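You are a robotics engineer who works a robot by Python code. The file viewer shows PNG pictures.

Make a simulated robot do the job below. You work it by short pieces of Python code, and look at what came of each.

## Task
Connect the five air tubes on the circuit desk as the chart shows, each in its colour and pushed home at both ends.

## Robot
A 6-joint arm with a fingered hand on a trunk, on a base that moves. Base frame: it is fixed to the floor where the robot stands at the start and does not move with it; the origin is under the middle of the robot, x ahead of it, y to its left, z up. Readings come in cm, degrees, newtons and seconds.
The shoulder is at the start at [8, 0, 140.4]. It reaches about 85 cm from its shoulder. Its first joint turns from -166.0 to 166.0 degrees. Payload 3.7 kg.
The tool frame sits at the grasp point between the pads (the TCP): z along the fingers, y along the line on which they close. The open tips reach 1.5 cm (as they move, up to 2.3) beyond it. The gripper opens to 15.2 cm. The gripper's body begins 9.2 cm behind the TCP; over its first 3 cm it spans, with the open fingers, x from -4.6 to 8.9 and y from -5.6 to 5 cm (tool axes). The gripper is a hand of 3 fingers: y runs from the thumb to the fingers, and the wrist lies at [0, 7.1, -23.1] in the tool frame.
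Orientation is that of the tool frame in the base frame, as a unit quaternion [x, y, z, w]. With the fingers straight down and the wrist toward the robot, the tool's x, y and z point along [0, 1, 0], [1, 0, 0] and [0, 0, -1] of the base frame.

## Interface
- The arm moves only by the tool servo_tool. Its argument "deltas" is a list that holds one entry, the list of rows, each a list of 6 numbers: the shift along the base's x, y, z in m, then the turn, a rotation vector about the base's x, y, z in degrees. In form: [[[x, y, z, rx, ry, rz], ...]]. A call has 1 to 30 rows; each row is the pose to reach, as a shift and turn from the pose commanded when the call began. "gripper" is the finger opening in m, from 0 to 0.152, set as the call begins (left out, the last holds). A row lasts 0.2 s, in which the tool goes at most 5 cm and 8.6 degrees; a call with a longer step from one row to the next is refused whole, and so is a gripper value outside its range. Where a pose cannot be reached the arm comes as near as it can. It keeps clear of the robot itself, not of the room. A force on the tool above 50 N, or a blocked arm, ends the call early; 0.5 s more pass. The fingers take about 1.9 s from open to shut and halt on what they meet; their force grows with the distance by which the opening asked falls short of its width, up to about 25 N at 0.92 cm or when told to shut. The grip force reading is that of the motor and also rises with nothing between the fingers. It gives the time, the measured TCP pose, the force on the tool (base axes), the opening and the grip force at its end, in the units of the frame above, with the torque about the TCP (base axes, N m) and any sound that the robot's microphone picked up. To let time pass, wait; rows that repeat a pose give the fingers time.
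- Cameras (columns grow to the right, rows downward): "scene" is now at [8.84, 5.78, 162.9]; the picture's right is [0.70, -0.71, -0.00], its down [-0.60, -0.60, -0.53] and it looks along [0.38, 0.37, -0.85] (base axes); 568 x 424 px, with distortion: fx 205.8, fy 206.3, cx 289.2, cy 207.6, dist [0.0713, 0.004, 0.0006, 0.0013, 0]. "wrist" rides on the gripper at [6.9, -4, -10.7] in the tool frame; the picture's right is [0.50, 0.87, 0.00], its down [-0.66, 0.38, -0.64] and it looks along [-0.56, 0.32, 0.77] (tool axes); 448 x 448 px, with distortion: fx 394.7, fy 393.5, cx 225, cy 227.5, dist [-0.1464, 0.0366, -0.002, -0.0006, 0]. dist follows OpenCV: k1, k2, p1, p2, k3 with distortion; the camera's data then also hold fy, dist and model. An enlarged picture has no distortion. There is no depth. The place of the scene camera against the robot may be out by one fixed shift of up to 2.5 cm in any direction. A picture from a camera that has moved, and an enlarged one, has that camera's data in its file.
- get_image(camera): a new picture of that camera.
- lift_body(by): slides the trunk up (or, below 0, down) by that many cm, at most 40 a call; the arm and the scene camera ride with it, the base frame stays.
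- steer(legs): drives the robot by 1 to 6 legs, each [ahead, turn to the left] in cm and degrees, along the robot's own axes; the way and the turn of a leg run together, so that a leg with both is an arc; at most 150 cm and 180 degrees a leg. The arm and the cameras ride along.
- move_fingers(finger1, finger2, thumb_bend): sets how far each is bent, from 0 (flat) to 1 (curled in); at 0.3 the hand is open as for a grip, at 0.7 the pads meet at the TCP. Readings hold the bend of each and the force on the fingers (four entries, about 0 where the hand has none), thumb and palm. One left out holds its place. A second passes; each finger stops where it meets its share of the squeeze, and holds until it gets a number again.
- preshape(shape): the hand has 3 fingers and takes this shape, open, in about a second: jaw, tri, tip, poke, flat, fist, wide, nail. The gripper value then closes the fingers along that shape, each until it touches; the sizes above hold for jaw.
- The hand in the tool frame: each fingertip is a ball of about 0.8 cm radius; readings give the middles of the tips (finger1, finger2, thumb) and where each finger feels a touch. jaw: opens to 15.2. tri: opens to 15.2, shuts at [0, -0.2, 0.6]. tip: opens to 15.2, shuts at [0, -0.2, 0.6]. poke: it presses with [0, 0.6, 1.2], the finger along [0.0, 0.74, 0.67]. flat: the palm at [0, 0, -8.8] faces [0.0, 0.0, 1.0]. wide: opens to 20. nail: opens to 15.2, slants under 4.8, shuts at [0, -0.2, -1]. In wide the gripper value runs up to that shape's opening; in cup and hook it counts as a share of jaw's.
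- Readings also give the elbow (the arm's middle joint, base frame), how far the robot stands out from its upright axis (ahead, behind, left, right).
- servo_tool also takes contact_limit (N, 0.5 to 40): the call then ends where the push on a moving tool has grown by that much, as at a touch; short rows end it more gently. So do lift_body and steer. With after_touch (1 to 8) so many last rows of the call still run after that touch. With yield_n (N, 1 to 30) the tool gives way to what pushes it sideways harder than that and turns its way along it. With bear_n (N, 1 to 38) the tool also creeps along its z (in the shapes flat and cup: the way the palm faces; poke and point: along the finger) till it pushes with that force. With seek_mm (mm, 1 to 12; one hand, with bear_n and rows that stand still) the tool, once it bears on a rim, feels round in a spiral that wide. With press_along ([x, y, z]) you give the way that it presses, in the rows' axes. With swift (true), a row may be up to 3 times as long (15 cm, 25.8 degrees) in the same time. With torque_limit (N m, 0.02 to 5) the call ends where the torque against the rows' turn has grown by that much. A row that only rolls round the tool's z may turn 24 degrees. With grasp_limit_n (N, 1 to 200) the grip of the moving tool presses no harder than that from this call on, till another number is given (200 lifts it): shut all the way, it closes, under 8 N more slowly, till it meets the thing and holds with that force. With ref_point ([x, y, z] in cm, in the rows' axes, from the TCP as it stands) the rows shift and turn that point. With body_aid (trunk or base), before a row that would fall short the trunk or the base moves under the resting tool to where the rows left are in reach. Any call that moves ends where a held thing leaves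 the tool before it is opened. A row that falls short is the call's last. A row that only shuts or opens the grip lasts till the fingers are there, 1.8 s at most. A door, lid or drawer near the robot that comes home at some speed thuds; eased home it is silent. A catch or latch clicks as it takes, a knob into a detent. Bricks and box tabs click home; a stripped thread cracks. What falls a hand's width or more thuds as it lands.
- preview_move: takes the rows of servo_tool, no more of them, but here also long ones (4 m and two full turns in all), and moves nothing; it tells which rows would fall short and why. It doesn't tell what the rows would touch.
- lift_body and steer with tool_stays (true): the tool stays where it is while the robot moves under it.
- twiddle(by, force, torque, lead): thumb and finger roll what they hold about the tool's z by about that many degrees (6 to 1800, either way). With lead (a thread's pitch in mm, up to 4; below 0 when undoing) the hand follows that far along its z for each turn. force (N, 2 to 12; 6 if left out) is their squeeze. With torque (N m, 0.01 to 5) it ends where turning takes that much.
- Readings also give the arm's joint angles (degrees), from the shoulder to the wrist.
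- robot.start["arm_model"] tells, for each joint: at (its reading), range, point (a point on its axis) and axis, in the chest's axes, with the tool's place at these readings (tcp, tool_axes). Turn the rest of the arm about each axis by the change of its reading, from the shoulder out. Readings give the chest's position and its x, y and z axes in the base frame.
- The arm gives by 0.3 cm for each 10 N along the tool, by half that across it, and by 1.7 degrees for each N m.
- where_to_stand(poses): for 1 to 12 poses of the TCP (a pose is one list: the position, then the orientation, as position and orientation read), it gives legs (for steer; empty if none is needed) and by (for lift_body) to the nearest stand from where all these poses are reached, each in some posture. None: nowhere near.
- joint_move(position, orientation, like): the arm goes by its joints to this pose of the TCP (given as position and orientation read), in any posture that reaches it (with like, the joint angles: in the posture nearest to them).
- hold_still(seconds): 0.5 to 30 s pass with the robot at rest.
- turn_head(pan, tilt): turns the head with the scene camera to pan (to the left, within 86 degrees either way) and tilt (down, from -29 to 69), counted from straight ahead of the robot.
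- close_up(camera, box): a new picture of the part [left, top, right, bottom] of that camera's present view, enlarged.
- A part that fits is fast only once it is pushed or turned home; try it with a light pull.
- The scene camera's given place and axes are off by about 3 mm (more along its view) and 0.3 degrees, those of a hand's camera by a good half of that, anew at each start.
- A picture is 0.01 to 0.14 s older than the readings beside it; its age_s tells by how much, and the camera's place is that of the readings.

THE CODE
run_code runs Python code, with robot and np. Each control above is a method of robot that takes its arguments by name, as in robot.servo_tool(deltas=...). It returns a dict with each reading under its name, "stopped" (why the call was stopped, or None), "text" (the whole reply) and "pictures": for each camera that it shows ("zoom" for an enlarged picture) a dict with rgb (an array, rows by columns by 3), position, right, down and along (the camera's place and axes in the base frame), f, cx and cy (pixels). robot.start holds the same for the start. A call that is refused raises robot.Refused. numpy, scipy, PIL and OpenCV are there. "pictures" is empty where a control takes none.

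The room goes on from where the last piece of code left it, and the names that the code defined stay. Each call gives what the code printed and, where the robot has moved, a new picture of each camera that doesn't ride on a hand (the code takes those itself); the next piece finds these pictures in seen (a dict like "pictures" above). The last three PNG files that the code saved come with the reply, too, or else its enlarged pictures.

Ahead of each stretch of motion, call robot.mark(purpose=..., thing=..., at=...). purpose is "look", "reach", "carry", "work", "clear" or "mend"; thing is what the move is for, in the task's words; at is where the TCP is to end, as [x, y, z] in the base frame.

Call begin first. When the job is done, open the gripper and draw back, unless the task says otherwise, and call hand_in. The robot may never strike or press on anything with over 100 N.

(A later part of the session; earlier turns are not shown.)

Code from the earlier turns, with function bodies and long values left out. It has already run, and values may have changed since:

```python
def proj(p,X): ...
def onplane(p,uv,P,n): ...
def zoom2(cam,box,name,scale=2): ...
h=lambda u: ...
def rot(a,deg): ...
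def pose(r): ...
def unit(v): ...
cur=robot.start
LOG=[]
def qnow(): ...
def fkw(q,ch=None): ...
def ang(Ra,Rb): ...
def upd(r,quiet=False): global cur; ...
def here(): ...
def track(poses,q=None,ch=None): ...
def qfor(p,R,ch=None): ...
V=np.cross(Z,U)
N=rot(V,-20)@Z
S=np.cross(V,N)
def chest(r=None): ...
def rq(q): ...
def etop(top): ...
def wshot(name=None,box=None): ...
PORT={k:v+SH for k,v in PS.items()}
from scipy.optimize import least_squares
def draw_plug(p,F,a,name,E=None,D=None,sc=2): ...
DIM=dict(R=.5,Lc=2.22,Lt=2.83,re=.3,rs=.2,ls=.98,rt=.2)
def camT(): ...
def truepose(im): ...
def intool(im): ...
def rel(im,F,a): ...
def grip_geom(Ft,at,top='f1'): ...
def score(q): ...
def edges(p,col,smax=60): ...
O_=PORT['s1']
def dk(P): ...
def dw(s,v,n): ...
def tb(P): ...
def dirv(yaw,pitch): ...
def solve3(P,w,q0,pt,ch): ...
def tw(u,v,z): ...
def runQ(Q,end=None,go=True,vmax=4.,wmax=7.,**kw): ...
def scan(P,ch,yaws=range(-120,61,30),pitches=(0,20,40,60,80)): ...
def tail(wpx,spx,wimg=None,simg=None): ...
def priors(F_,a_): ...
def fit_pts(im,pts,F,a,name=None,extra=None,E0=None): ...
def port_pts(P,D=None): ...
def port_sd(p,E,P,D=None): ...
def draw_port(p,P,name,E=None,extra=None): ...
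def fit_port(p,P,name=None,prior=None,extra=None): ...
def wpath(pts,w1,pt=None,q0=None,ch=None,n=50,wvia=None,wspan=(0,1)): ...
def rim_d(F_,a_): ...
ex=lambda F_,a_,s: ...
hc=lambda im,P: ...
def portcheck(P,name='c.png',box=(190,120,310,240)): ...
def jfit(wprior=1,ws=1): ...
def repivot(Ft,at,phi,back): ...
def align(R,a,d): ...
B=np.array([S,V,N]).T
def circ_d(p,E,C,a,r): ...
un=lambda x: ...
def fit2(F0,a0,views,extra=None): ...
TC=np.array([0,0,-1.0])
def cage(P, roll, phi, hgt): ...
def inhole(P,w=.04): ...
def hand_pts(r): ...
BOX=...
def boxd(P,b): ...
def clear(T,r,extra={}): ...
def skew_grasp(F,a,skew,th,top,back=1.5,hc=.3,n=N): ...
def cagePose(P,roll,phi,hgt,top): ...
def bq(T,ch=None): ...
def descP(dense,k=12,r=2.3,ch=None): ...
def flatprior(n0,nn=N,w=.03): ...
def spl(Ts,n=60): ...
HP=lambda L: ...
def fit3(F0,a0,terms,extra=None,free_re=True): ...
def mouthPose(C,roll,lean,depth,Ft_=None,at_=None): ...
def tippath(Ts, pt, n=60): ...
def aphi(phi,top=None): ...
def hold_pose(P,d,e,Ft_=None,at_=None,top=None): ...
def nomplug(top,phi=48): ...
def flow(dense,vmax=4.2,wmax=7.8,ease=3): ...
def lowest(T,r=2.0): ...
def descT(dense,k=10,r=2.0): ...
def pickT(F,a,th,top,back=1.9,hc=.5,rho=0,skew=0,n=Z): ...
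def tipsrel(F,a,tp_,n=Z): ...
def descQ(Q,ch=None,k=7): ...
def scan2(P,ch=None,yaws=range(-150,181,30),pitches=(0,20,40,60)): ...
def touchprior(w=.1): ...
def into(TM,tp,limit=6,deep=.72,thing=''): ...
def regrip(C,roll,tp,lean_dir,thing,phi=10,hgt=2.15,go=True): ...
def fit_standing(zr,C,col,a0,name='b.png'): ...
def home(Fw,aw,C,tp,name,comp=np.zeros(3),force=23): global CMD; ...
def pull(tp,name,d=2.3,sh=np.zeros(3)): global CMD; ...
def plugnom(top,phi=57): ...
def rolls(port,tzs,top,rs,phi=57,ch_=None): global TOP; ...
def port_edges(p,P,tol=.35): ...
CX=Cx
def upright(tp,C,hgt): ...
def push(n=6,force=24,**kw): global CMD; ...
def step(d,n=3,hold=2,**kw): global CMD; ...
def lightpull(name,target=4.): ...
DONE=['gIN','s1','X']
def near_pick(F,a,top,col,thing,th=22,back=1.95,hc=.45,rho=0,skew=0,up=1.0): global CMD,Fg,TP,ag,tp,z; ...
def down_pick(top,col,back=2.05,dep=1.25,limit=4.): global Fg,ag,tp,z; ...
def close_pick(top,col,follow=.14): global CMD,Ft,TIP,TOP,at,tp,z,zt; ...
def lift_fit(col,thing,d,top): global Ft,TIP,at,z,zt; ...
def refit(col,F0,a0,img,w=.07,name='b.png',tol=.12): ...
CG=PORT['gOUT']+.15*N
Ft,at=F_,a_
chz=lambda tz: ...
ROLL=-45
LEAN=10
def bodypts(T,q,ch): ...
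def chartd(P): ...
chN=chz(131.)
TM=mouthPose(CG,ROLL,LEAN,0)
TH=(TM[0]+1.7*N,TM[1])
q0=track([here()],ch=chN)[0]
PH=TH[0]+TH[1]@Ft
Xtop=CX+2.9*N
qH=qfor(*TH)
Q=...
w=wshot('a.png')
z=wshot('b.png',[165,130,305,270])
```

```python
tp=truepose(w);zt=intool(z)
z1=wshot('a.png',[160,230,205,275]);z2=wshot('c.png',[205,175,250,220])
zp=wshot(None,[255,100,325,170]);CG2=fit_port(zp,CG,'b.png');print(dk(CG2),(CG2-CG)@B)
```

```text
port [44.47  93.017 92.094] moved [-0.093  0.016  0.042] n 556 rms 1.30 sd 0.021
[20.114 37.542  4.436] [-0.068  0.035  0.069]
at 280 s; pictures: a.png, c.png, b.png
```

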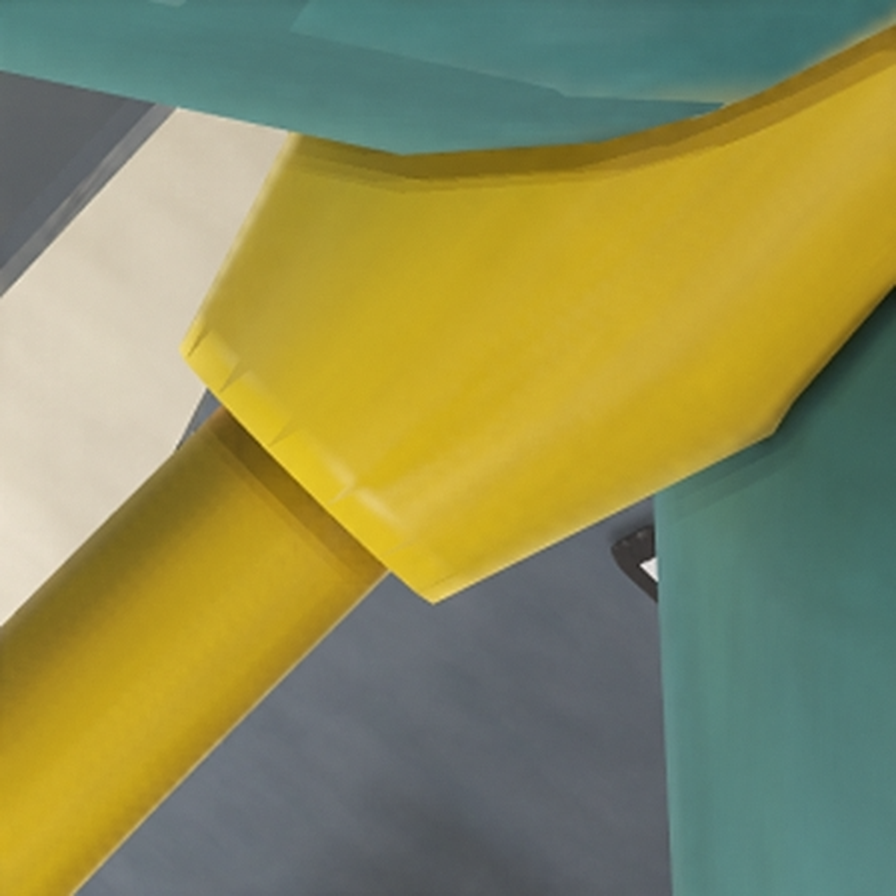

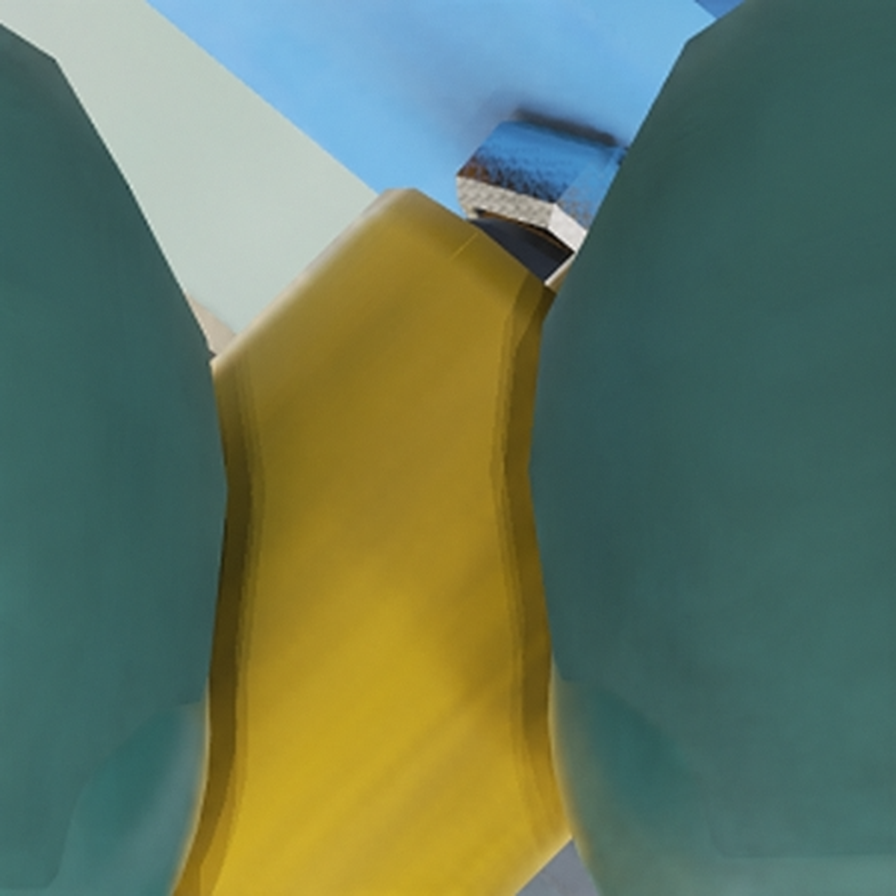

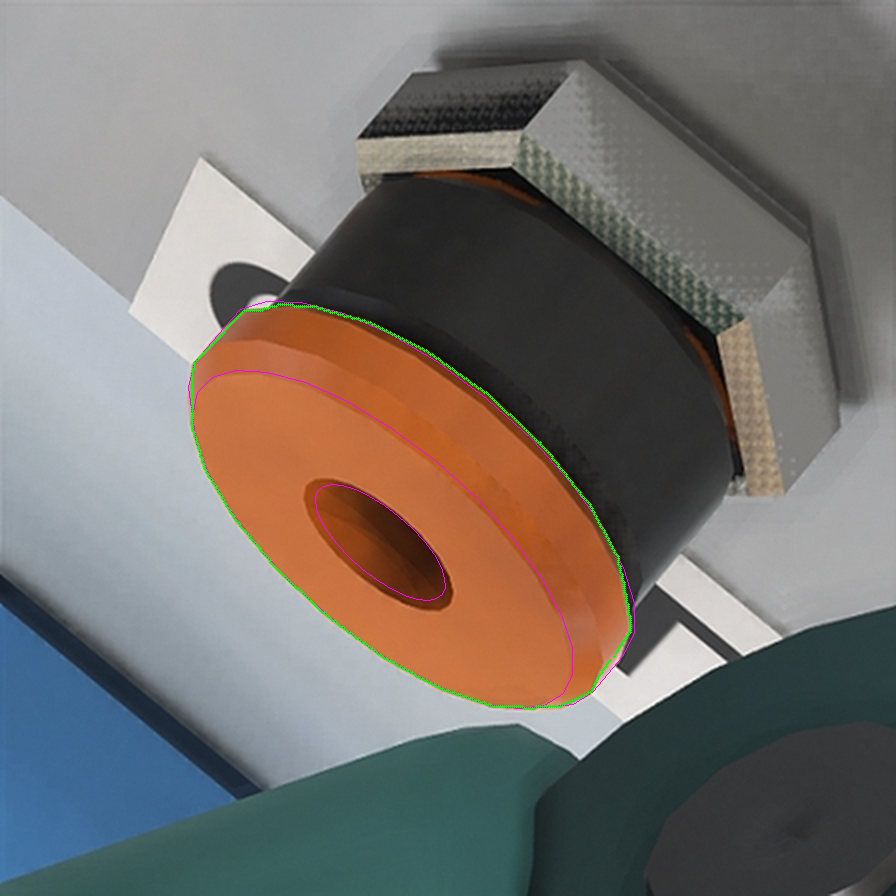

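```python
z1t,z2t=intool(z1),intool(z2)
s1=HP([(288,134),(240,228),(200,306),(480,579),(600,519),(700,469),(774,433)]);rim1=HP([(181,350),(221,393),(268,447),(336,513),(388,566),(433,603)])
s2=HP([(215,358),(280,293),(340,232),(382,192),(413,190),(470,222),(543,283),(560,270),(518,893),(568,840)])
F_,a_=fit3(Ft,at,[(z1t,s1,1.5,'s'),(z2t,s2,1.5,'s'),(z1t,rim1,1.2,'c')],touchprior(.12));grip_geom(F_,a_,'f1')
draw_plug(zt,F_,a_,'a.png')
print('tip',(tp[0]+tp[1]@(F_+DIM['ls']*a_)-CG2)@B,'axis',tp[1]@a_@B,'ray',unit(CG2-w['position'])@B)
```

```text
[ 0.4  0.3  0.3  0.   0.2  0.3  0.7 -0.5 -0.3  0.1  1.5  2.4 -0.7 -1.6 -0.5  0.1 -0.7  0.1 -1.4 -0.3 -0.8  0.5  0.9  1.   1.3  0.3  0.   0. ] sd [0.005 0.03  0.018 0.012 0.007]
plug in tool [ 0.538  0.053 -0.017] [0.776 0.368 0.512] phi 59.2 lat -0.22 yaw -4.0
   f1 (fwd,lat,up) [0.093 0.086 1.311]
   f2 (fwd,lat,up) [-1.66   1.08   0.422]
   th (fwd,lat,up) [-1.405 -0.931  0.233]
   touch f1 [0.031 0.267 0.383]
   touch f2 [-1.345  0.392 -0.181]
   touch th [-1.275 -0.433 -0.034]
tip [-0.123  0.056  1.503] axis [ 0.051 -0.092 -0.994] ray [-0.924  0.035 -0.381]
at 280 s; pictures: a.png
```

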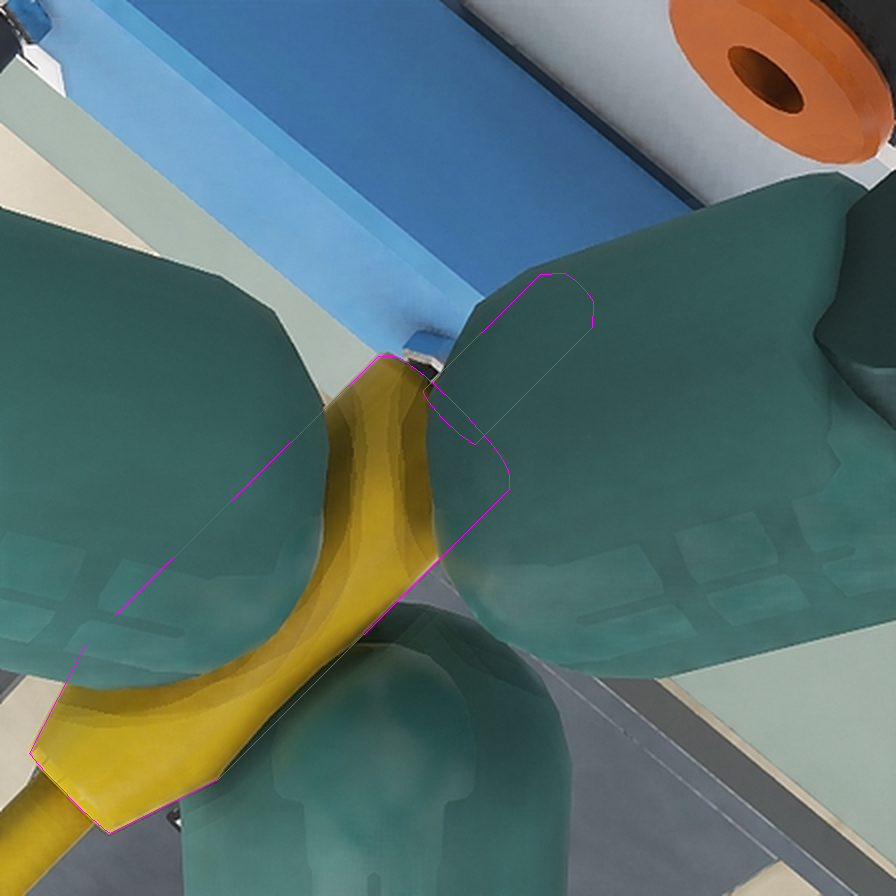

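```python
cam_t=camT()[0]
Ft,at=F_+.07*unit(cam_t-F_),a_;TIP=Ft+DIM['ls']*at;CG=CG2
TM=mouthPose(CG,ROLL,8,0);print(clear((TM[0]-.45*N,TM[1]),1.2),ang(TM[1],tp[1]))
CMD=tp
r=into(TM,tp,limit=6,deep=.72,thing='yellow tube plug into green button OUT')
w=wshot('a.png');t2=truepose(w);z=wshot('b.png',[165,130,305,270]);print('tip',(t2[0]+t2[1]@TIP-CG)@B)
```

```text
[(-0.09, 'f1t', 'gOUT'), (0.14, 'f1d', 'gOUT'), (0.39, 'f1k', 'grn')] 3.8145084519682504
t 282.3 stop stopped in row 8: the force on the tool changed by as much as was asked; the commanded pose now lies on the row's line, as far along as the tool got p [43.59, 93.07, 93.29] F [0.5, -0.3, 1.7] M [-0.02, -0.1, 0.01] gap 0.92 grip 14.9 q [-24.6, 39.3, 0.0, 62.2, 66.0, -79.4, 134.6]
   tips [[1.08, 0.63, -1.07], [-1.12, 0.52, -1.08], [0.0, -1.18, -1.06]] ff [14.4, 11.9, 0.0, 0.0, 13.9, 0.0] bend [0.73, 0.74, 0.6] chest [7.29, 44.5, 131.27]
   >> touch: [[0.62, 0.38, -0.24], [-0.83, -0.16, -0.54], [-0.36, -0.69, -0.68]]
   >> joints allow a turn about the tool's z of: [30.0, -40.0]
   >> stopped in row 8: the force on the tool changed by as much as was asked; the commanded pose now lies on the row's line, as far along as the tool got
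F [ 0.985 -0.395  1.451]
tip [ 0.172 -0.025 -0.034]
at 282 s; pictures: scene, a.png, b.png
```

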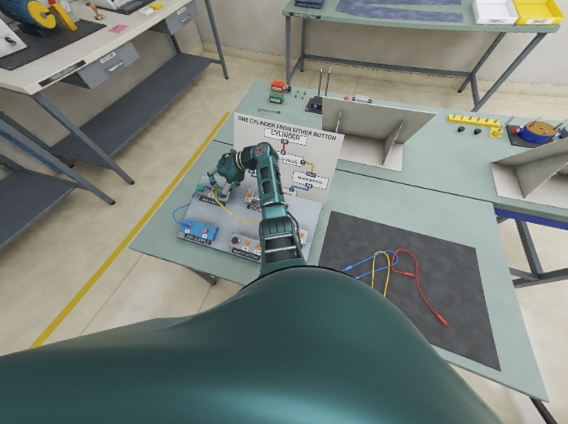

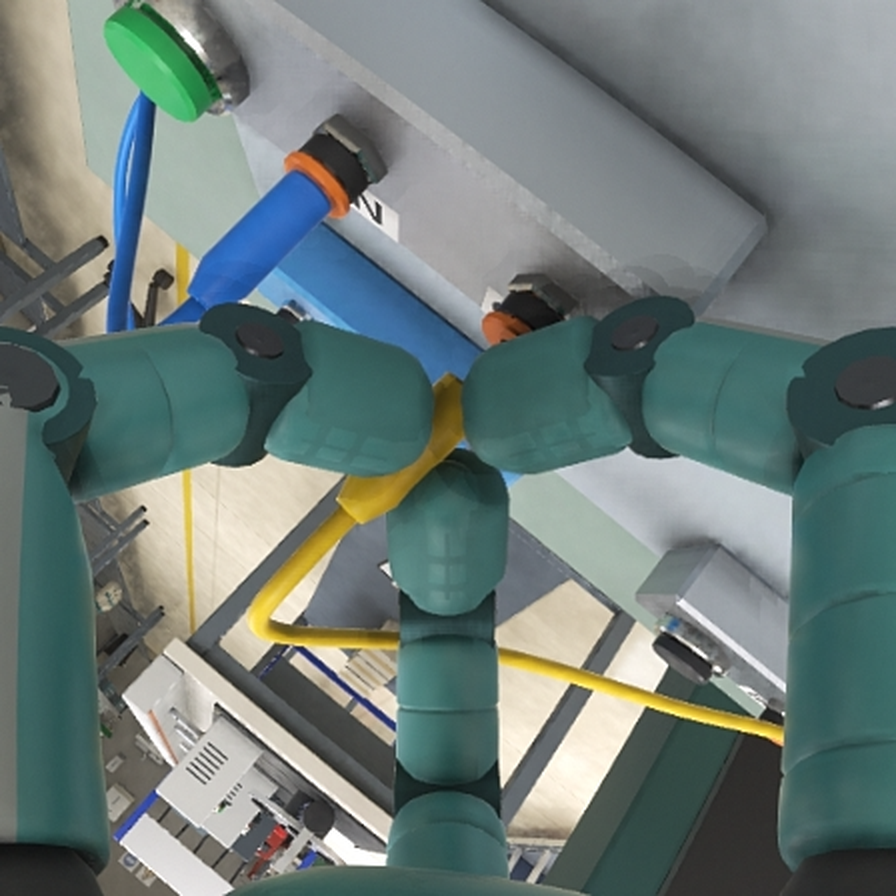

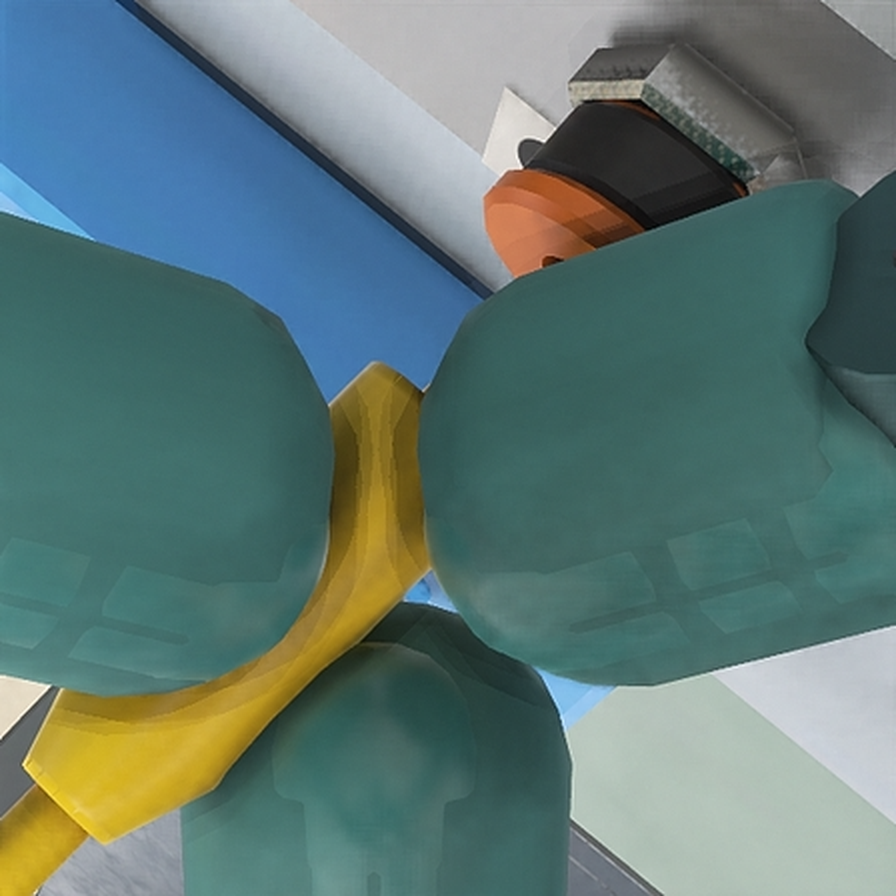

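```python
z1=wshot('a.png',[160,230,205,275]);z2=wshot('c.png',[205,175,250,220])
zp2=wshot(None,[232,128,292,188]);CG3=fit_port(zp2,CG,'b.png',prior=.3);print(dk(CG3),(CG3-CG)@B)
print(cur['position'],t2[0],w['position'],np.array(cur['wrist_force'])@B,cur['moment'])
```

```text
port [45.038 93.023 92.426] moved [0.568 0.006 0.332] n 281 rms 1.03 sd 0.053
[20.751 37.434  4.557] [ 0.637 -0.108  0.121]
[43.59, 93.07, 93.29] [43.687 92.98  93.186] [ 54.85  94.13 100.38] [ 0.985 -0.395  1.451] [-0.02, -0.1, 0.01]
at 282 s; pictures: a.png, c.png, b.png
```

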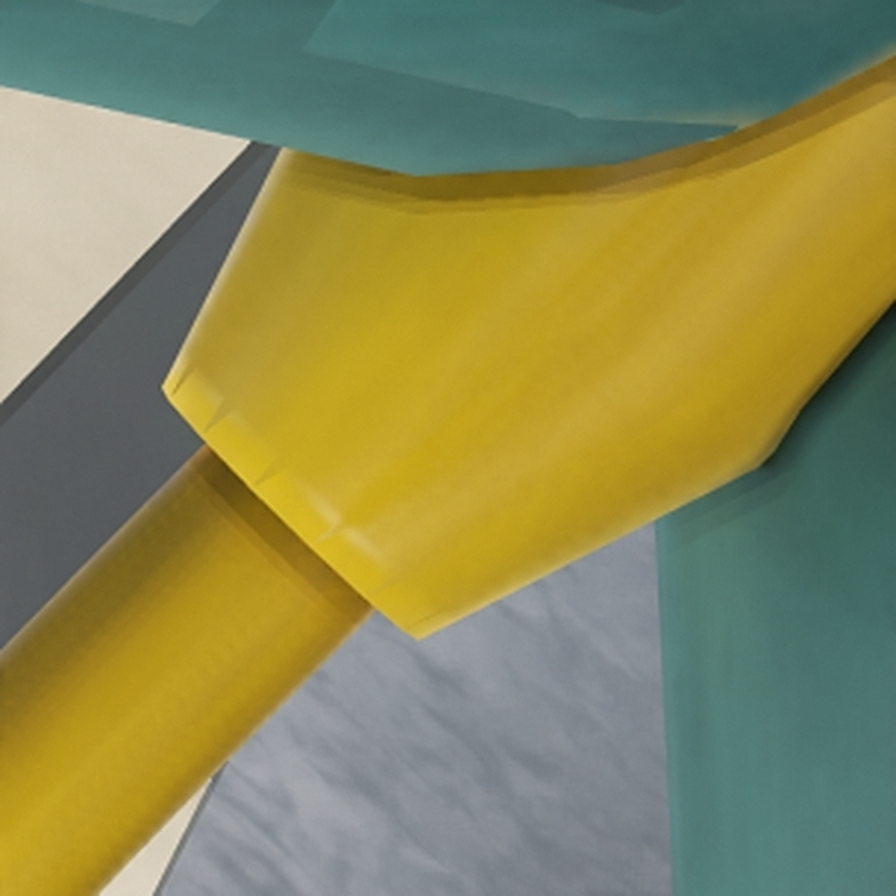

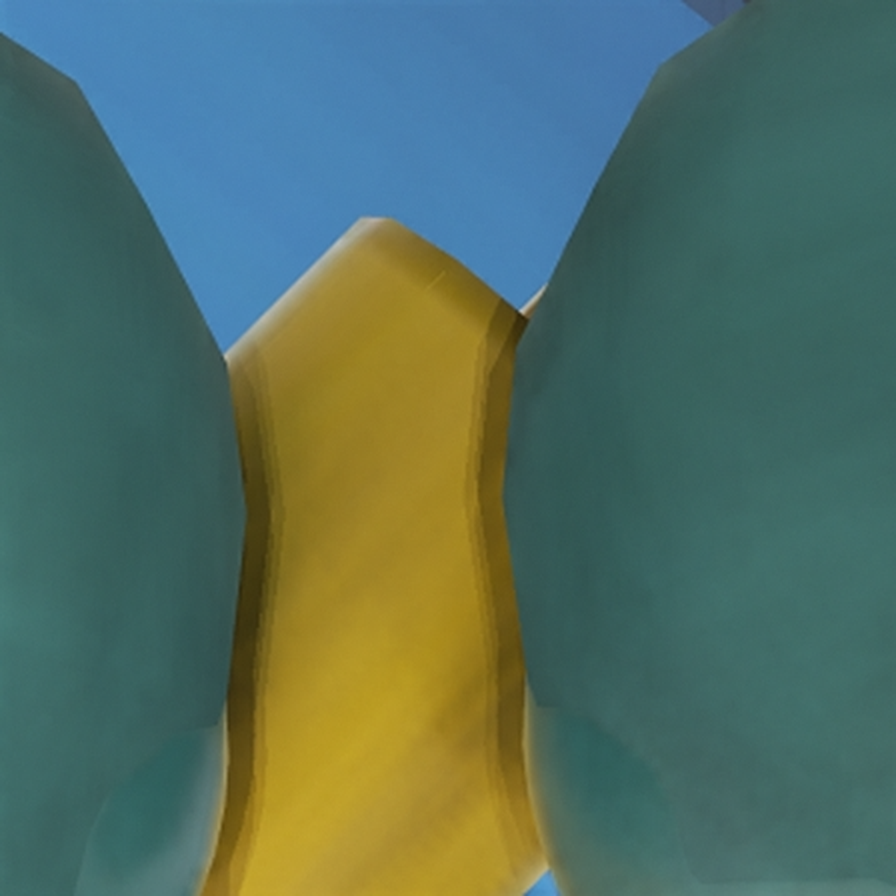

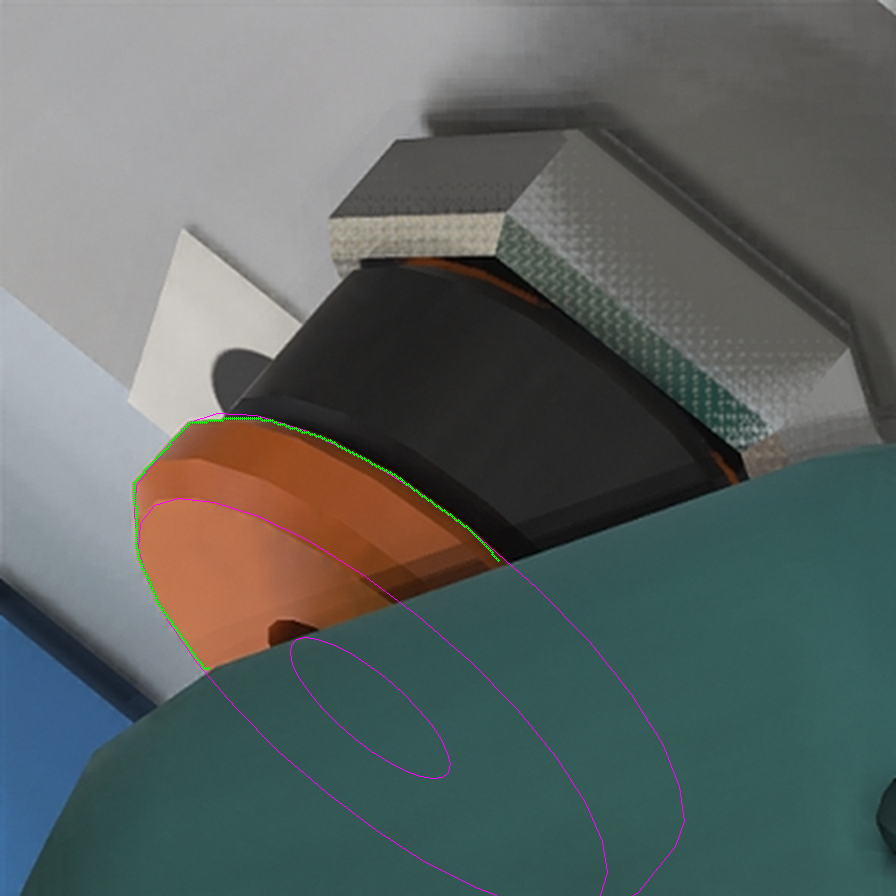

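```python
A1=HP([(412,74),(570,61),(808,242),(359,138),(522,130),(750,320),(513,165),(201,157),(130,311),(305,497)])
A2=HP([(398,140),(567,128),(850,348),(329,217),(508,212),(775,435),(497,257),(184,229),(128,401),(268,636)])
hs=np.array([-1.3,-1.3,-1.3,-.98,-.98,-.98,-.88,-1.3,-1.3,0])
X0=np.array([onplane(zp,u_,CG+h_*N,N) for u_,h_ in zip(A1,hs)]);print(np.round((X0-CG)@B,2))
D0=np.array([unit(x-zp['position']) for x in X0])
def f(x):
    X=X0+x[:3]+x[3:,None]*D0
    return np.r_[((proj(zp2,X)-A2)/.7).ravel(),x[3:]/.15,x[:3]/.3]
o=least_squares(f,np.zeros(3+len(X0)),loss='soft_l1');print(np.round(o.fun,1));dC=o.x[:3];print('apparent shift',dC@B,'sd',np.sqrt(np.diag(B.T@np.linalg.inv(o.jac.T@o.jac)[:3,:3]@B)))
z1t,z2t=intool(z1),intool(z2)
s1=HP([(279,150),(230,250),(185,342),(470,612),(580,557),(680,507),(764,464)]);rim1=HP([(162,387),(203,438),(254,490),(318,549),(374,604),(419,639)])
s2=HP([(225,358),(280,301),(325,255),(360,219),(392,219),(448,255),(520,312),(540,291),(522,894),(547,871)])
F_,a_=fit3(Ft,at,[(z1t,s1,1.5,'s'),(z2t,s2,1.5,'s'),(z1t,rim1,1.2,'c')],touchprior(.12));grip_geom(F_,a_,'f1')
tipw=t2[0]+t2[1]@(F_+DIM['ls']*a_);print('tip (raw fit)',(tipw-CG-dC)@B,'axis',t2[1]@a_@B,'ray',unit(tipw-zp2['position'])@B)
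```

```text
[[-0.4   0.8  -1.3 ]
 [ 0.23  0.43 -1.3 ]
 [ 0.29 -0.37 -1.3 ]
 [-0.25  0.78 -0.98]
 [ 0.39  0.4  -0.98]
 [ 0.37 -0.39 -0.98]
 [ 0.4   0.36 -0.88]
 [-1.7   1.26 -1.3 ]
 [-2.98  1.26 -1.3 ]
 [-0.08  0.24  0.  ]]
[ 0.2  0.5  0.3  2.  -0.4 -4.3  0.3  0.5 -0.1  0.4  0.3  0.4 -0.5 -2.3 -0.2 -1.5 -0.1 -2.1  0.   1.8 -0.3  0.1  0.1 -0.6  0.7 -0.4  0.6 -0.2 -0.6  1.4  0.2
  0.  -0.2]
apparent shift [ 0.02  -0.006 -0.083] sd [0.048 0.006 0.021]
[ 1.   0.5 -0.  -0.2  0.3  0.8  1.  -1.1 -0.6 -0.4  2.5  2.7 -0.9 -1.   0.2 -0.5  0.   0.4  0.2 -0.2 -1.4 -0.2  0.2  0.9  0.9 -0.3  0.2 -1.1] sd [0.003 0.035 0.018 0.014 0.007]
plug in tool [ 0.497  0.031 -0.062] [0.779 0.36  0.512] phi 59.2 lat -0.22 yaw -4.4
   f1 (fwd,lat,up) [0.153 0.074 1.298]
   f2 (fwd,lat,up) [-1.606  1.065  0.42 ]
   th (fwd,lat,up) [-1.336 -0.941  0.205]
   touch f1 [0.13  0.211 0.327]
   touch f2 [-1.349  0.421 -0.177]
   touch th [-1.245 -0.286 -0.074]
tip (raw fit) [ 0.096 -0.008  0.095] axis [ 0.099 -0.088 -0.991] ray [-0.945  0.075 -0.319]
at 282 s; pictures: none, as the robot has not moved
```

```python
zk=wshot('a.png',[280,100,400,220]);zs=zoom2('scene',[195,165,245,205],'b.png')
print([ (nm,np.round(dk(t2[0]+t2[1]@c),2).tolist()) for nm,c,ra in hand_pts(1.2) if nm=='f1k' and dk(t2[0]+t2[1]@c)[2]<3.9])
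print(clear(t2,1.2))
for u_ in [(765,220),(748,203)]: print(dk(onplane(w,h(u_),dw(0,0,.45),N)))
print(LOG[-1]['text'])
```

```text
[('f1k', [23.68, 35.71, 3.55]), ('f1k', [23.15, 36.11, 3.37]), ('f1k', [22.7, 36.51, 3.7]), ('f1k', [22.31, 34.0, 3.74]), ('f1k', [21.79, 34.4, 3.55]), ('f1k', [21.33, 34.8, 3.88])]
[(0.32, 'f1t', 'gOUT'), (0.4, 'f1d', 'gOUT'), (0.78, 'f1k', 'grn')]
[21.69  35.648  0.45 ]
[21.756 36.036  0.45 ]
time: 282.3
position: [43.59, 93.07, 93.29]
orientation: [0.948, 0.047, -0.241, -0.202]
wrist_force: [0.5, -0.3, 1.7]
moment: [-0.02, -0.1, 0.01]
finger_gap: 0.92
grasp_force: 14.9
shape: nail
bend: [0.73, 0.74, 0.6]
finger forces: [14.4, 11.9, 0.0, 0.0, 13.9, 0.0]
fingertips: [[1.08, 0.63, -1.07], [-1.12, 0.52, -1.08], [0.0, -1.18, -1.06]]
touch: [[0.62, 0.38, -0.24], [-0.83, -0.16, -0.54], [-0.36, -0.69, -0.68]]
joint angles: [-24.6, 39.3, 0.0, 62.2, 66.0, -79.4, 134.6]
elbow: [34.21, 61.69, 106.94]
joints allow a turn about the tool's z of: [30.0, -40.0]
trunk travel left (down, up): [-67.3, 16.7]
robot x, y, heading: [7.29, 44.43, 13.9]
stands out: [61.3, 26.8, 42.6, 30.4]
chest position: [7.29, 44.5, 131.27]
chest axes: [[0.9698, 0.2439, 0.0004], [-0.2439, 0.9698, 0.0001], [-0.0004, -0.0003, 1.0]]
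head pan, tilt: [15.1, 58.0]
stopped in row 8: the force on the tool changed by as much as was asked; the commanded pose now lies on the row's line, as far along as the tool got
at 282 s; pictures: a.png, b.png
```

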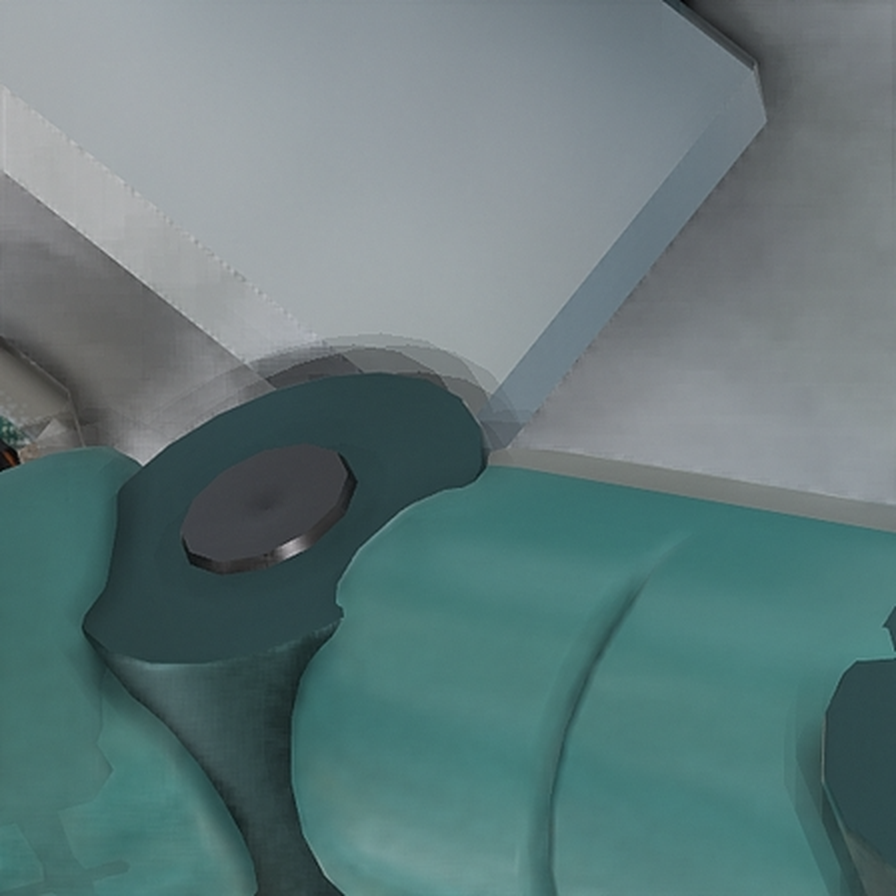

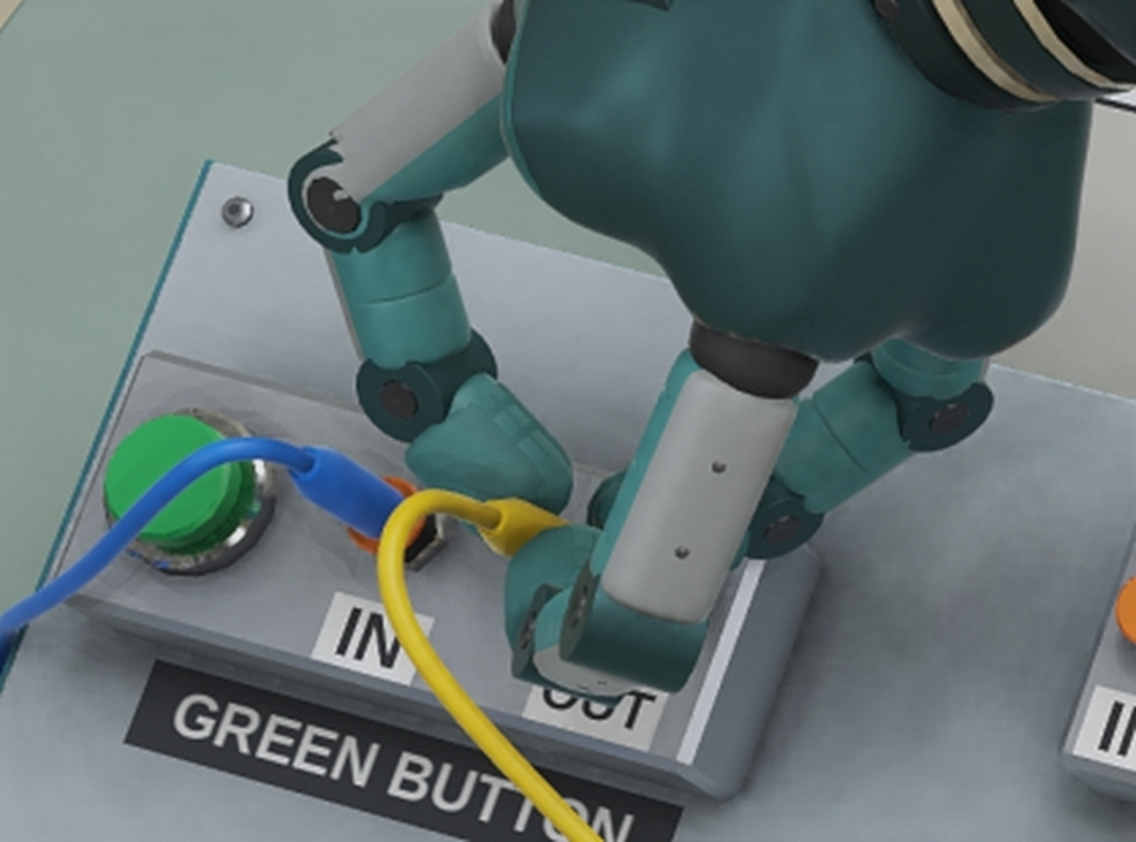

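```python
Ms=np.array([r_['moment'] for r_ in LOG if 'moment' in r_ and np.linalg.norm(r_['wrist_force'])<1.5]);print(Ms.std(0),np.abs(Ms).max(0),len(Ms))
r=upd(robot.hold_still(seconds=.6));print(r['text'])
w2=wshot();print(truepose(w2)[0]-t2[0])
```

```text
[0.022 0.021 0.021] [0.08 0.05 0.05] 69
t 282.9 stop None p [43.58, 93.06, 93.27] F [0.6, -0.3, 2.4] M [-0.08, -0.08, 0.0] gap 0.92 grip 15.2 q [-24.7, 39.2, 0.0, 62.4, 65.9, -79.4, 134.6]
   tips [[1.08, 0.63, -1.07], [-1.12, 0.52, -1.08], [0.0, -1.18, -1.06]] ff [15.4, 12.2, 0.0, 0.1, 13.9, 0.1] bend [0.73, 0.74, 0.6] chest [7.3, 44.51, 131.27]
   >> mean force: [-0.25, 0.12, 2.4]
   >> touch: [[0.59, 0.42, -0.3], [-0.84, -0.07, -0.55], [-0.33, -0.7, -0.68]]
time: 282.9
position: [43.58, 93.06, 93.27]
orientation: [0.949, 0.049, -0.239, -0.201]
wrist_force: [0.6, -0.3, 2.4]
mean force: [-0.25, 0.12, 2.4]
moment: [-0.08, -0.08, 0.0]
finger_gap: 0.92
grasp_force: 15.2
shape: nail
bend: [0.73, 0.74, 0.6]
finger forces: [15.4, 12.2, 0.0, 0.1, 13.9, 0.1]
fingertips: [[1.08, 0.63, -1.07], [-1.12, 0.52, -1.08], [0.0, -1.18, -1.06]]
touch: [[0.59, 0.42, -0.3], [-0.84, -0.07, -0.55], [-0.33, -0.7, -0.68]]
joint angles: [-24.7, 39.2, 0.0, 62.4, 65.9, -79.4, 134.6]
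elbow: [33.82, 61.99, 106.8]
trunk travel left (down, up): [-67.3, 16.7]
robot x, y, heading: [7.28, 44.43, 13.9]
stands out: [61.3, 26.8, 42.6, 30.4]
chest position: [7.3, 44.51, 131.27]
chest axes: [[0.9698, 0.2439, 0.0003], [-0.2439, 0.9698, 0.0001], [-0.0003, -0.0002, 1.0]]
head pan, tilt: [15.1, 58.0]
[ 0.014  0.065 -0.077]
at 283 s; pictures: scene
```

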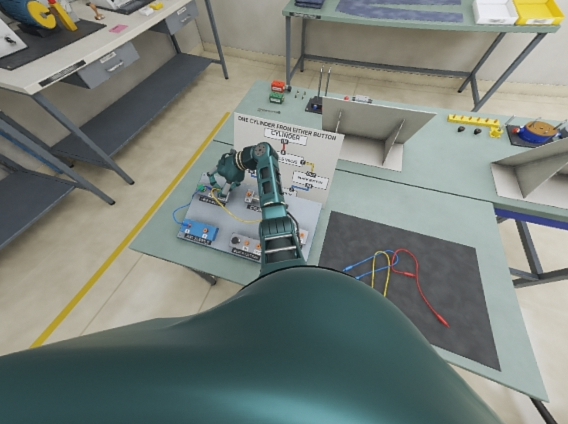

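```python
for r_ in LOG:
    if 'moment' in r_ and np.linalg.norm(r_['wrist_force'])>3 and 100<r_['time']<260 and r_['position'][2]>85:
        F=np.array(r_['wrist_force']);M=np.array(r_['moment'])*100;rr=np.cross(F,M)/(F@F)
        print(round(r_['time']),np.round(dk(r_['position']),1),'F',np.round(F@B,1),'lever',np.round(rr@B,1),'tilt',round(np.degrees(np.arccos(-pose(r_)[1][:,2]@N))))
def hand_pts(r):
    out=[]
    for nm in ('f1','f2','th'):
        e=etop(nm);t=np.cross([0,0,1.],e);z=np.array([0,0,1.])
        tip=r*e-1.0*z;k1=(r+2.2)*e-2.05*z;k2=(4.5+.82*r)*e-4.55*z;k3=4.2*e-9.5*z
        out.append((nm+'t',tip,.8));out.append((nm+'d',(tip+k1)/2,.95))
        for s_ in (-1,-.5,0,.5,1):
            for a_ in np.radians(np.arange(-90,181,22.5)):
                d=np.cos(a_)*e+np.sin(a_)*z
                out.append((nm+'k',k1+s_*1.1*t+.9*d,.1))
                if abs(s_)==1: out.append((nm+'m',k2+s_*1.15*t+1.1*d,.1))
        for f in (.33,.66): out.append((nm+'l',k1+f*(k2-k1),1.05));out.append((nm+'p',k2+f*(k3-k2),1.4))
    out.append(('cam',np.array([6.9,-4,-11.5]),2.2))
    return out
tnow=(t2[0]-dC,t2[1]);print(clear(tnow,1.2))
Ft,at=F_+.05*unit(cam_t-F_),a_;TIP=Ft+DIM['ls']*at
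for le in (8,13):
  for ro in (-120,-105,-97,-90,-82,-75,-60,-45,-30,-15,0):
    T=mouthPose(CG,ro,le,.45)
    print(le,ro,[x for x in clear(T,1.2) if x[2]!='gOUT'][:2],f"{bq(T)}>{bq(cagePose(CG,ro,5,2,'f1'))}")
```

```text
137 [20.3 42.1  6.1] F [-1.1  0.6  3.8] lever [-1.7  0.1 -0.5] tilt 49
140 [20.4 42.   5.2] F [ 1.4 -2.9  2. ] lever [-0.1  0.7  1.1] tilt 49
148 [19.9 42.1  5.2] F [ 1.5 -4.8 13.5] lever [ 0.3 -0.4 -0.2] tilt 15
149 [19.8 42.   5. ] F [ 0.1 -2.2 15.5] lever [-0.2 -0.1 -0. ] tilt 15
151 [20.  41.9  4.5] F [-0.2 -0.8 22. ] lever [-0.1 -0.4 -0. ] tilt 15
152 [20.  42.   4.6] F [ 2.1 -0.5  2.6] lever [-0.2 -2.  -0.2] tilt 15
153 [20.  42.   4.7] F [ 3.1 -2.2 -1.5] lever [ 0.1  0.6 -0.8] tilt 15
154 [20.  42.   4.9] F [ 2.9 -1.8 -5.2] lever [-0.1  0.4 -0.2] tilt 15
183 [ 5. 36.  4.] F [-0.  -3.2  4.8] lever [-0.2  1.6  1.1] tilt 20
184 [ 5.  35.9  3.7] F [ 0.6 -4.5  9.3] lever [-0.2  1.6  0.8] tilt 19
194 [ 5.3 45.7  4.9] F [-0.   2.4  3.8] lever [-1.1 -0.4  0.2] tilt 42
196 [ 5.2 45.4  4.5] F [1.3 5.9 6.5] lever [-0.1  0.5 -0.5] tilt 31
202 [ 5.2 45.6  5. ] F [-2.  -4.9 22.6] lever [-0.   0.1  0. ] tilt 9
204 [ 4.9 45.3  4.5] F [-0.8 -1.2 22.1] lever [ 0.1 -0.1 -0. ] tilt 23
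206 [ 5.1 45.2  4.9] F [ 0.2 -2.5 -5.6] lever [-0.3  0.9 -0.4] tilt 22
244 [12.9 13.2  5.2] F [ 0.5 -0.6  6.4] lever [0. 0. 0.] tilt 50
249 [12.8 13.3  5.5] F [ 0.1  3.6 -0.1] lever [ 0.  -0.1 -1.5] tilt 10
251 [12.9 13.6  5. ] F [-1.9  1.2 24.2] lever [ 0.1  0.6 -0. ] tilt 18
252 [12.8 13.3  4.6] F [-4.3  0.2 24.1] lever [0.2 0.4 0. ] tilt 7
260 [12.9 13.3  4.7] F [-2.1 -1.9 20.8] lever [0.1 0.2 0. ] tilt 5
[(0.4, 'f1t', 'gOUT'), (0.42, 'f1d', 'gOUT'), (0.51, 'f1k', 'grn')]
8 -120 [(0.07, 'f1k', 'grn')] (10, (-45, 4, 99, -52, -20, -92))>(39, (-57, 28, 89, -49, -76, -126))
8 -105 [(0.36, 'f1k', 'grn')] (6, (-36, 7, 99, 21, -20, -166))>(29, (-55, 26, 93, -39, -70, -143))
8 -97 [(0.42, 'f1k', 'grn'), (0.43, 'f1d', 'grn')] (-38, (-32, 9, 98, -139, 28, -7))>(20, (-53, 26, 94, -32, -68, -152))
8 -90 [(0.33, 'f1k', 'grn'), (0.43, 'f1d', 'grn')] (8, (-30, 12, 96, 50, -36, 164))>(12, (-52, 25, 95, -26, -66, -160))
8 -82 [(0.19, 'f1k', 'grn'), (0.43, 'f1d', 'grn')] (16, (-27, 16, 92, 56, -46, 156))>(2, (-51, 25, 96, -19, -66, -170))
8 -75 [(0.09, 'f1k', 'grn')] (20, (-26, 20, 88, 60, -53, 152))>None
8 -60 [(0.02, 'f1k', 'grn')] (29, (-24, 29, 77, 64, -67, 143))>(9, (-47, 26, 96, 0, -69, 163))
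8 -45 [(-0.04, 'f1k', 'grn')] (33, (-25, 40, 61, 66, -79, 134))>(25, (-44, 29, 94, 12, -75, 147))
8 -30 [(0.14, 'f1k', 'grn')] (6, (-27, 54, 34, 64, -86, 119))>(33, (-43, 31, 91, 20, -82, 133))
8 -15 [(-0.1, 'thk', 'gIN'), (0.08, 'thl', 'gIN')] None>(26, (-41, 35, 86, 26, -89, 120))
8 0 [(-0.1, 'thk', 'gIN'), (0.05, 'thl', 'gIN')] None>(18, (-41, 39, 80, 29, -97, 108))
13 -120 [(0.32, 'f1k', 'grn')] (17, (-46, 6, 101, -43, -27, -103))>(39, (-57, 28, 89, -49, -76, -126))
13 -105 [(0.58, 'f1k', 'grn')] (16, (-38, 8, 101, 7, -26, -155))>(29, (-55, 26, 93, -39, -70, -143))
13 -97 [(0.58, 'f1k', 'grn')] (-42, (-34, 11, 100, -153, 32, 4))>(20, (-53, 26, 94, -32, -68, -152))
13 -90 [(0.5, 'f1k', 'grn')] (-49, (-32, 13, 98, -142, 39, -7))>(12, (-52, 25, 95, -26, -66, -160))
13 -82 [(0.39, 'f1k', 'grn')] (8, (-29, 17, 95, 46, -47, 164))>(2, (-51, 25, 96, -19, -66, -170))
13 -75 [(0.31, 'f1k', 'grn')] (15, (-28, 20, 91, 51, -54, 157))>None
13 -60 [(0.21, 'f1k', 'grn')] (25, (-26, 29, 81, 57, -67, 147))>(9, (-47, 26, 96, 0, -69, 163))
13 -45 [(0.22, 'f1k', 'grn')] (35, (-27, 38, 66, 60, -79, 137))>(25, (-44, 29, 94, 12, -75, 147))
13 -30 [(0.02, 'thk', 'gIN')] (18, (-28, 50, 46, 59, -87, 125))>(33, (-43, 31, 91, 20, -82, 133))
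13 -15 [(-0.1, 'thk', 'gIN'), (0.04, 'thl', 'gIN')] None>(26, (-41, 35, 86, 26, -89, 120))
13 0 [(-0.1, 'thk', 'gIN'), (0.03, 'thl', 'gIN')] None>(18, (-41, 39, 80, 29, -97, 108))
at 283 s; pictures: none, as the robot has not moved
```

```python
def clear(T,r,extra={},k=3,skip=()):
    obs=dict(BOX);obs.update(extra)
    for k_,P in PORT.items():
        c=dk(P);obs[k_]=(c[0]-.7,c[0]+.7,c[1]-.7,c[1]+.7,7.2 if k_ in DONE else 4.3)
    hp=hand_pts(r);C=np.array([c for _,c,_ in hp]);ra=np.array([x for _,_,x in hp]);nm=[x for x,_,_ in hp]
    P=(T[0]+C@T[1].T-O_)@B+np.array([5.2,45.5,4.2]);res=[]
    for k_,b in obs.items():
        if k_ in skip: continue
        d=np.linalg.norm(np.c_[np.maximum(np.maximum(b[0]-P[:,0],P[:,0]-b[1]),0),np.maximum(np.maximum(b[2]-P[:,1],P[:,1]-b[3]),0),np.maximum(P[:,2]-b[4],0)],axis=1)-ra
        i=d.argmin();res.append((round(float(d[i]),2),nm[i],k_))
    d=P[:,2]-.45-ra;i=d.argmin();res.append((round(float(d[i]),2),nm[i],'panel'))
    return sorted(res)[:k]
Fm,am=plugnom('th',57);TOP='th';print('X case',clear(mouthPose(CX,90,7,.45,Fm,am),1.2,skip=('X',)));TOP='f1'
for ro in (-90,-85,-80,-70,-55,-45,-38):
  for le in (12,15,18):
    T=mouthPose(CG,ro,le,.45)
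    print(ro,le,clear(T,1.2,skip=('gOUT',),k=2),rq(track([T])[0]),rq(track([T],ch=chz(137))[0]))
```

```text
X case [(0.48, 'thd', 'shu'), (2.24, 'thm', 'panel'), (3.67, 'cam', 'cIN')]
-90 12 [(0.46, 'f1k', 'grn'), (0.76, 'f1m', 'cyl')] (-31, 13, 97, 40, -38, 171) (-31, 12, 87, 53, -30, 156)
-90 15 [(0.57, 'f1k', 'grn'), (1.03, 'f1m', 'cyl')] (-33, 14, 99, 33, -40, 176) (-33, 12, 88, 44, -31, 163)
-90 18 [(0.68, 'f1k', 'grn'), (1.28, 'f1m', 'cyl')] (-34, 14, 99, 27, -42, 180) (-34, 13, 89, 35, -32, 170)
-85 12 [(0.39, 'f1k', 'grn'), (0.73, 'f1m', 'cyl')] (-30, 15, 96, 45, -44, 165) (-30, 14, 85, 56, -36, 151)
-85 15 [(0.51, 'f1k', 'grn'), (1.01, 'f1m', 'cyl')] (-31, 16, 97, 39, -45, 169) (-31, 14, 86, 49, -36, 157)
-85 18 [(0.63, 'f1k', 'grn'), (1.32, 'f1m', 'cyl')] (-33, 16, 98, 33, -47, 173) (-33, 15, 88, 41, -37, 163)
-80 12 [(0.32, 'f1k', 'grn'), (0.75, 'f1m', 'cyl')] (-29, 18, 93, 49, -49, 160) (-29, 16, 83, 59, -42, 147)
-80 15 [(0.44, 'f1k', 'grn'), (1.02, 'f1m', 'cyl')] (-30, 18, 95, 43, -50, 164) (-30, 16, 84, 52, -42, 152)
-80 18 [(0.57, 'f1k', 'grn'), (1.33, 'f1m', 'cyl')] (-31, 19, 96, 38, -51, 168) (-31, 17, 86, 45, -42, 157)
-70 12 [(0.16, 'f1k', 'grn'), (0.93, 'f1m', 'cyl')] (-27, 23, 87, 55, -58, 153) (-27, 22, 77, 62, -52, 141)
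-70 15 [(0.28, 'f1k', 'grn'), (1.16, 'f1m', 'cyl')] (-28, 23, 89, 50, -59, 156) (-28, 22, 79, 57, -52, 144)
-70 18 [(0.42, 'f1k', 'grn'), (1.03, 'thk', 'gIN')] (-29, 23, 90, 45, -60, 158) (-29, 21, 81, 51, -52, 148)
-55 12 [(0.11, 'f1k', 'grn'), (0.86, 'thk', 'gIN')] (-26, 32, 75, 60, -71, 143) (-26, 31, 64, 64, -66, 132)
-55 15 [(0.26, 'f1k', 'grn'), (0.65, 'thk', 'gIN')] (-27, 32, 78, 56, -71, 145) (-27, 30, 67, 60, -65, 135)
-55 18 [(0.41, 'f1k', 'grn'), (0.44, 'thk', 'gIN')] (-28, 31, 80, 52, -72, 147) (-28, 30, 70, 55, -65, 137)
-45 12 [(0.17, 'f1k', 'grn'), (0.53, 'thk', 'gIN')] (-26, 39, 65, 61, -79, 137) (-26, 38, 53, 64, -73, 125)
-45 15 [(0.32, 'f1k', 'grn'), (0.37, 'thk', 'gIN')] (-27, 38, 68, 57, -79, 138) (-27, 37, 57, 60, -73, 128)
-45 18 [(0.2, 'thk', 'gIN'), (0.47, 'f1k', 'grn')] (-28, 37, 71, 54, -79, 140) (-28, 36, 61, 56, -72, 130)
-38 12 [(0.25, 'f1k', 'grn'), (0.3, 'thk', 'gIN')] (-27, 44, 57, 61, -83, 131) (-27, 45, 42, 63, -77, 119)
-38 15 [(0.12, 'thk', 'gIN'), (0.39, 'f1k', 'grn')] (-28, 42, 61, 58, -83, 133) (-28, 43, 48, 60, -77, 122)
-38 18 [(-0.05, 'thk', 'gIN'), (0.53, 'f1k', 'grn')] (-29, 41, 64, 55, -83, 135) (-29, 41, 53, 56, -76, 125)
at 283 s; pictures: none, as the robot has not moved
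```

```python
for tz in (131.3,136,139):
  ch=chz(tz)
  for ro,ro2 in ((-85,-62),(-88,-62)):
    T0=mouthPose(CG,ro,15,.45);e=rot(N,ro)@S;T1=cagePose(CG-.45*e,ro2,10,2.15,'f1')
    d=tippath([T0,T1],TC,10);Q=track(d,ch=ch);print(tz,ro,rq(Q[0]),rq(Q[-1]),'J7max',Q[:,5].max().round(),'up',rq(track([cagePose(CG,ro2,0,1.2,'f1')],ch=ch)[0]),[clear(T,2.05,k=1,skip=('gOUT',))[0] for T in d[::3]])
```

```text
131.3 -85 (-31, 16, 97, 39, -45, 169) (-45, 26, 97, 5, -67, 165) J7max 170.0 up (-49, 27, 93, -7, -68, 167) [(0.28, 'f1d', 'grn'), (0.98, 'f1d', 'grn'), (0.79, 'thk', 'gIN'), (0.23, 'thd', 'gIN')]
131.3 -88 (-32, 14, 98, 36, -42, 173) (-45, 26, 97, 5, -67, 165) J7max 173.0 up (-49, 27, 93, -7, -68, 167) [(0.28, 'f1d', 'grn'), (0.99, 'f1d', 'grn'), (0.85, 'thk', 'gIN'), (0.25, 'thd', 'gIN')]
136 -85 (-31, 14, 88, 46, -38, 159) (-45, 23, 91, 5, -58, 164) J7max 166.0 up (-49, 24, 87, -8, -59, 168) [(0.28, 'f1d', 'grn'), (0.98, 'f1d', 'grn'), (0.79, 'thk', 'gIN'), (0.23, 'thd', 'gIN')]
136 -88 (-32, 13, 90, 44, -35, 163) (-45, 23, 91, 5, -58, 164) J7max 167.0 up (-49, 24, 87, -8, -59, 168) [(0.28, 'f1d', 'grn'), (0.99, 'f1d', 'grn'), (0.85, 'thk', 'gIN'), (0.25, 'thd', 'gIN')]
139 -85 (-31, 14, 82, 53, -34, 151) (-45, 22, 86, 6, -52, 163) J7max 164.0 up (-49, 23, 82, -8, -53, 169) [(0.28, 'f1d', 'grn'), (0.98, 'f1d', 'grn'), (0.79, 'thk', 'gIN'), (0.23, 'thd', 'gIN')]
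139 -88 (-32, 13, 83, 51, -30, 154) (-45, 22, 86, 6, -52, 163) J7max 164.0 up (-49, 23, 82, -8, -53, 169) [(0.28, 'f1d', 'grn'), (0.99, 'f1d', 'grn'), (0.85, 'thk', 'gIN'), (0.25, 'thd', 'gIN')]
at 283 s; pictures: none, as the robot has not moved
```

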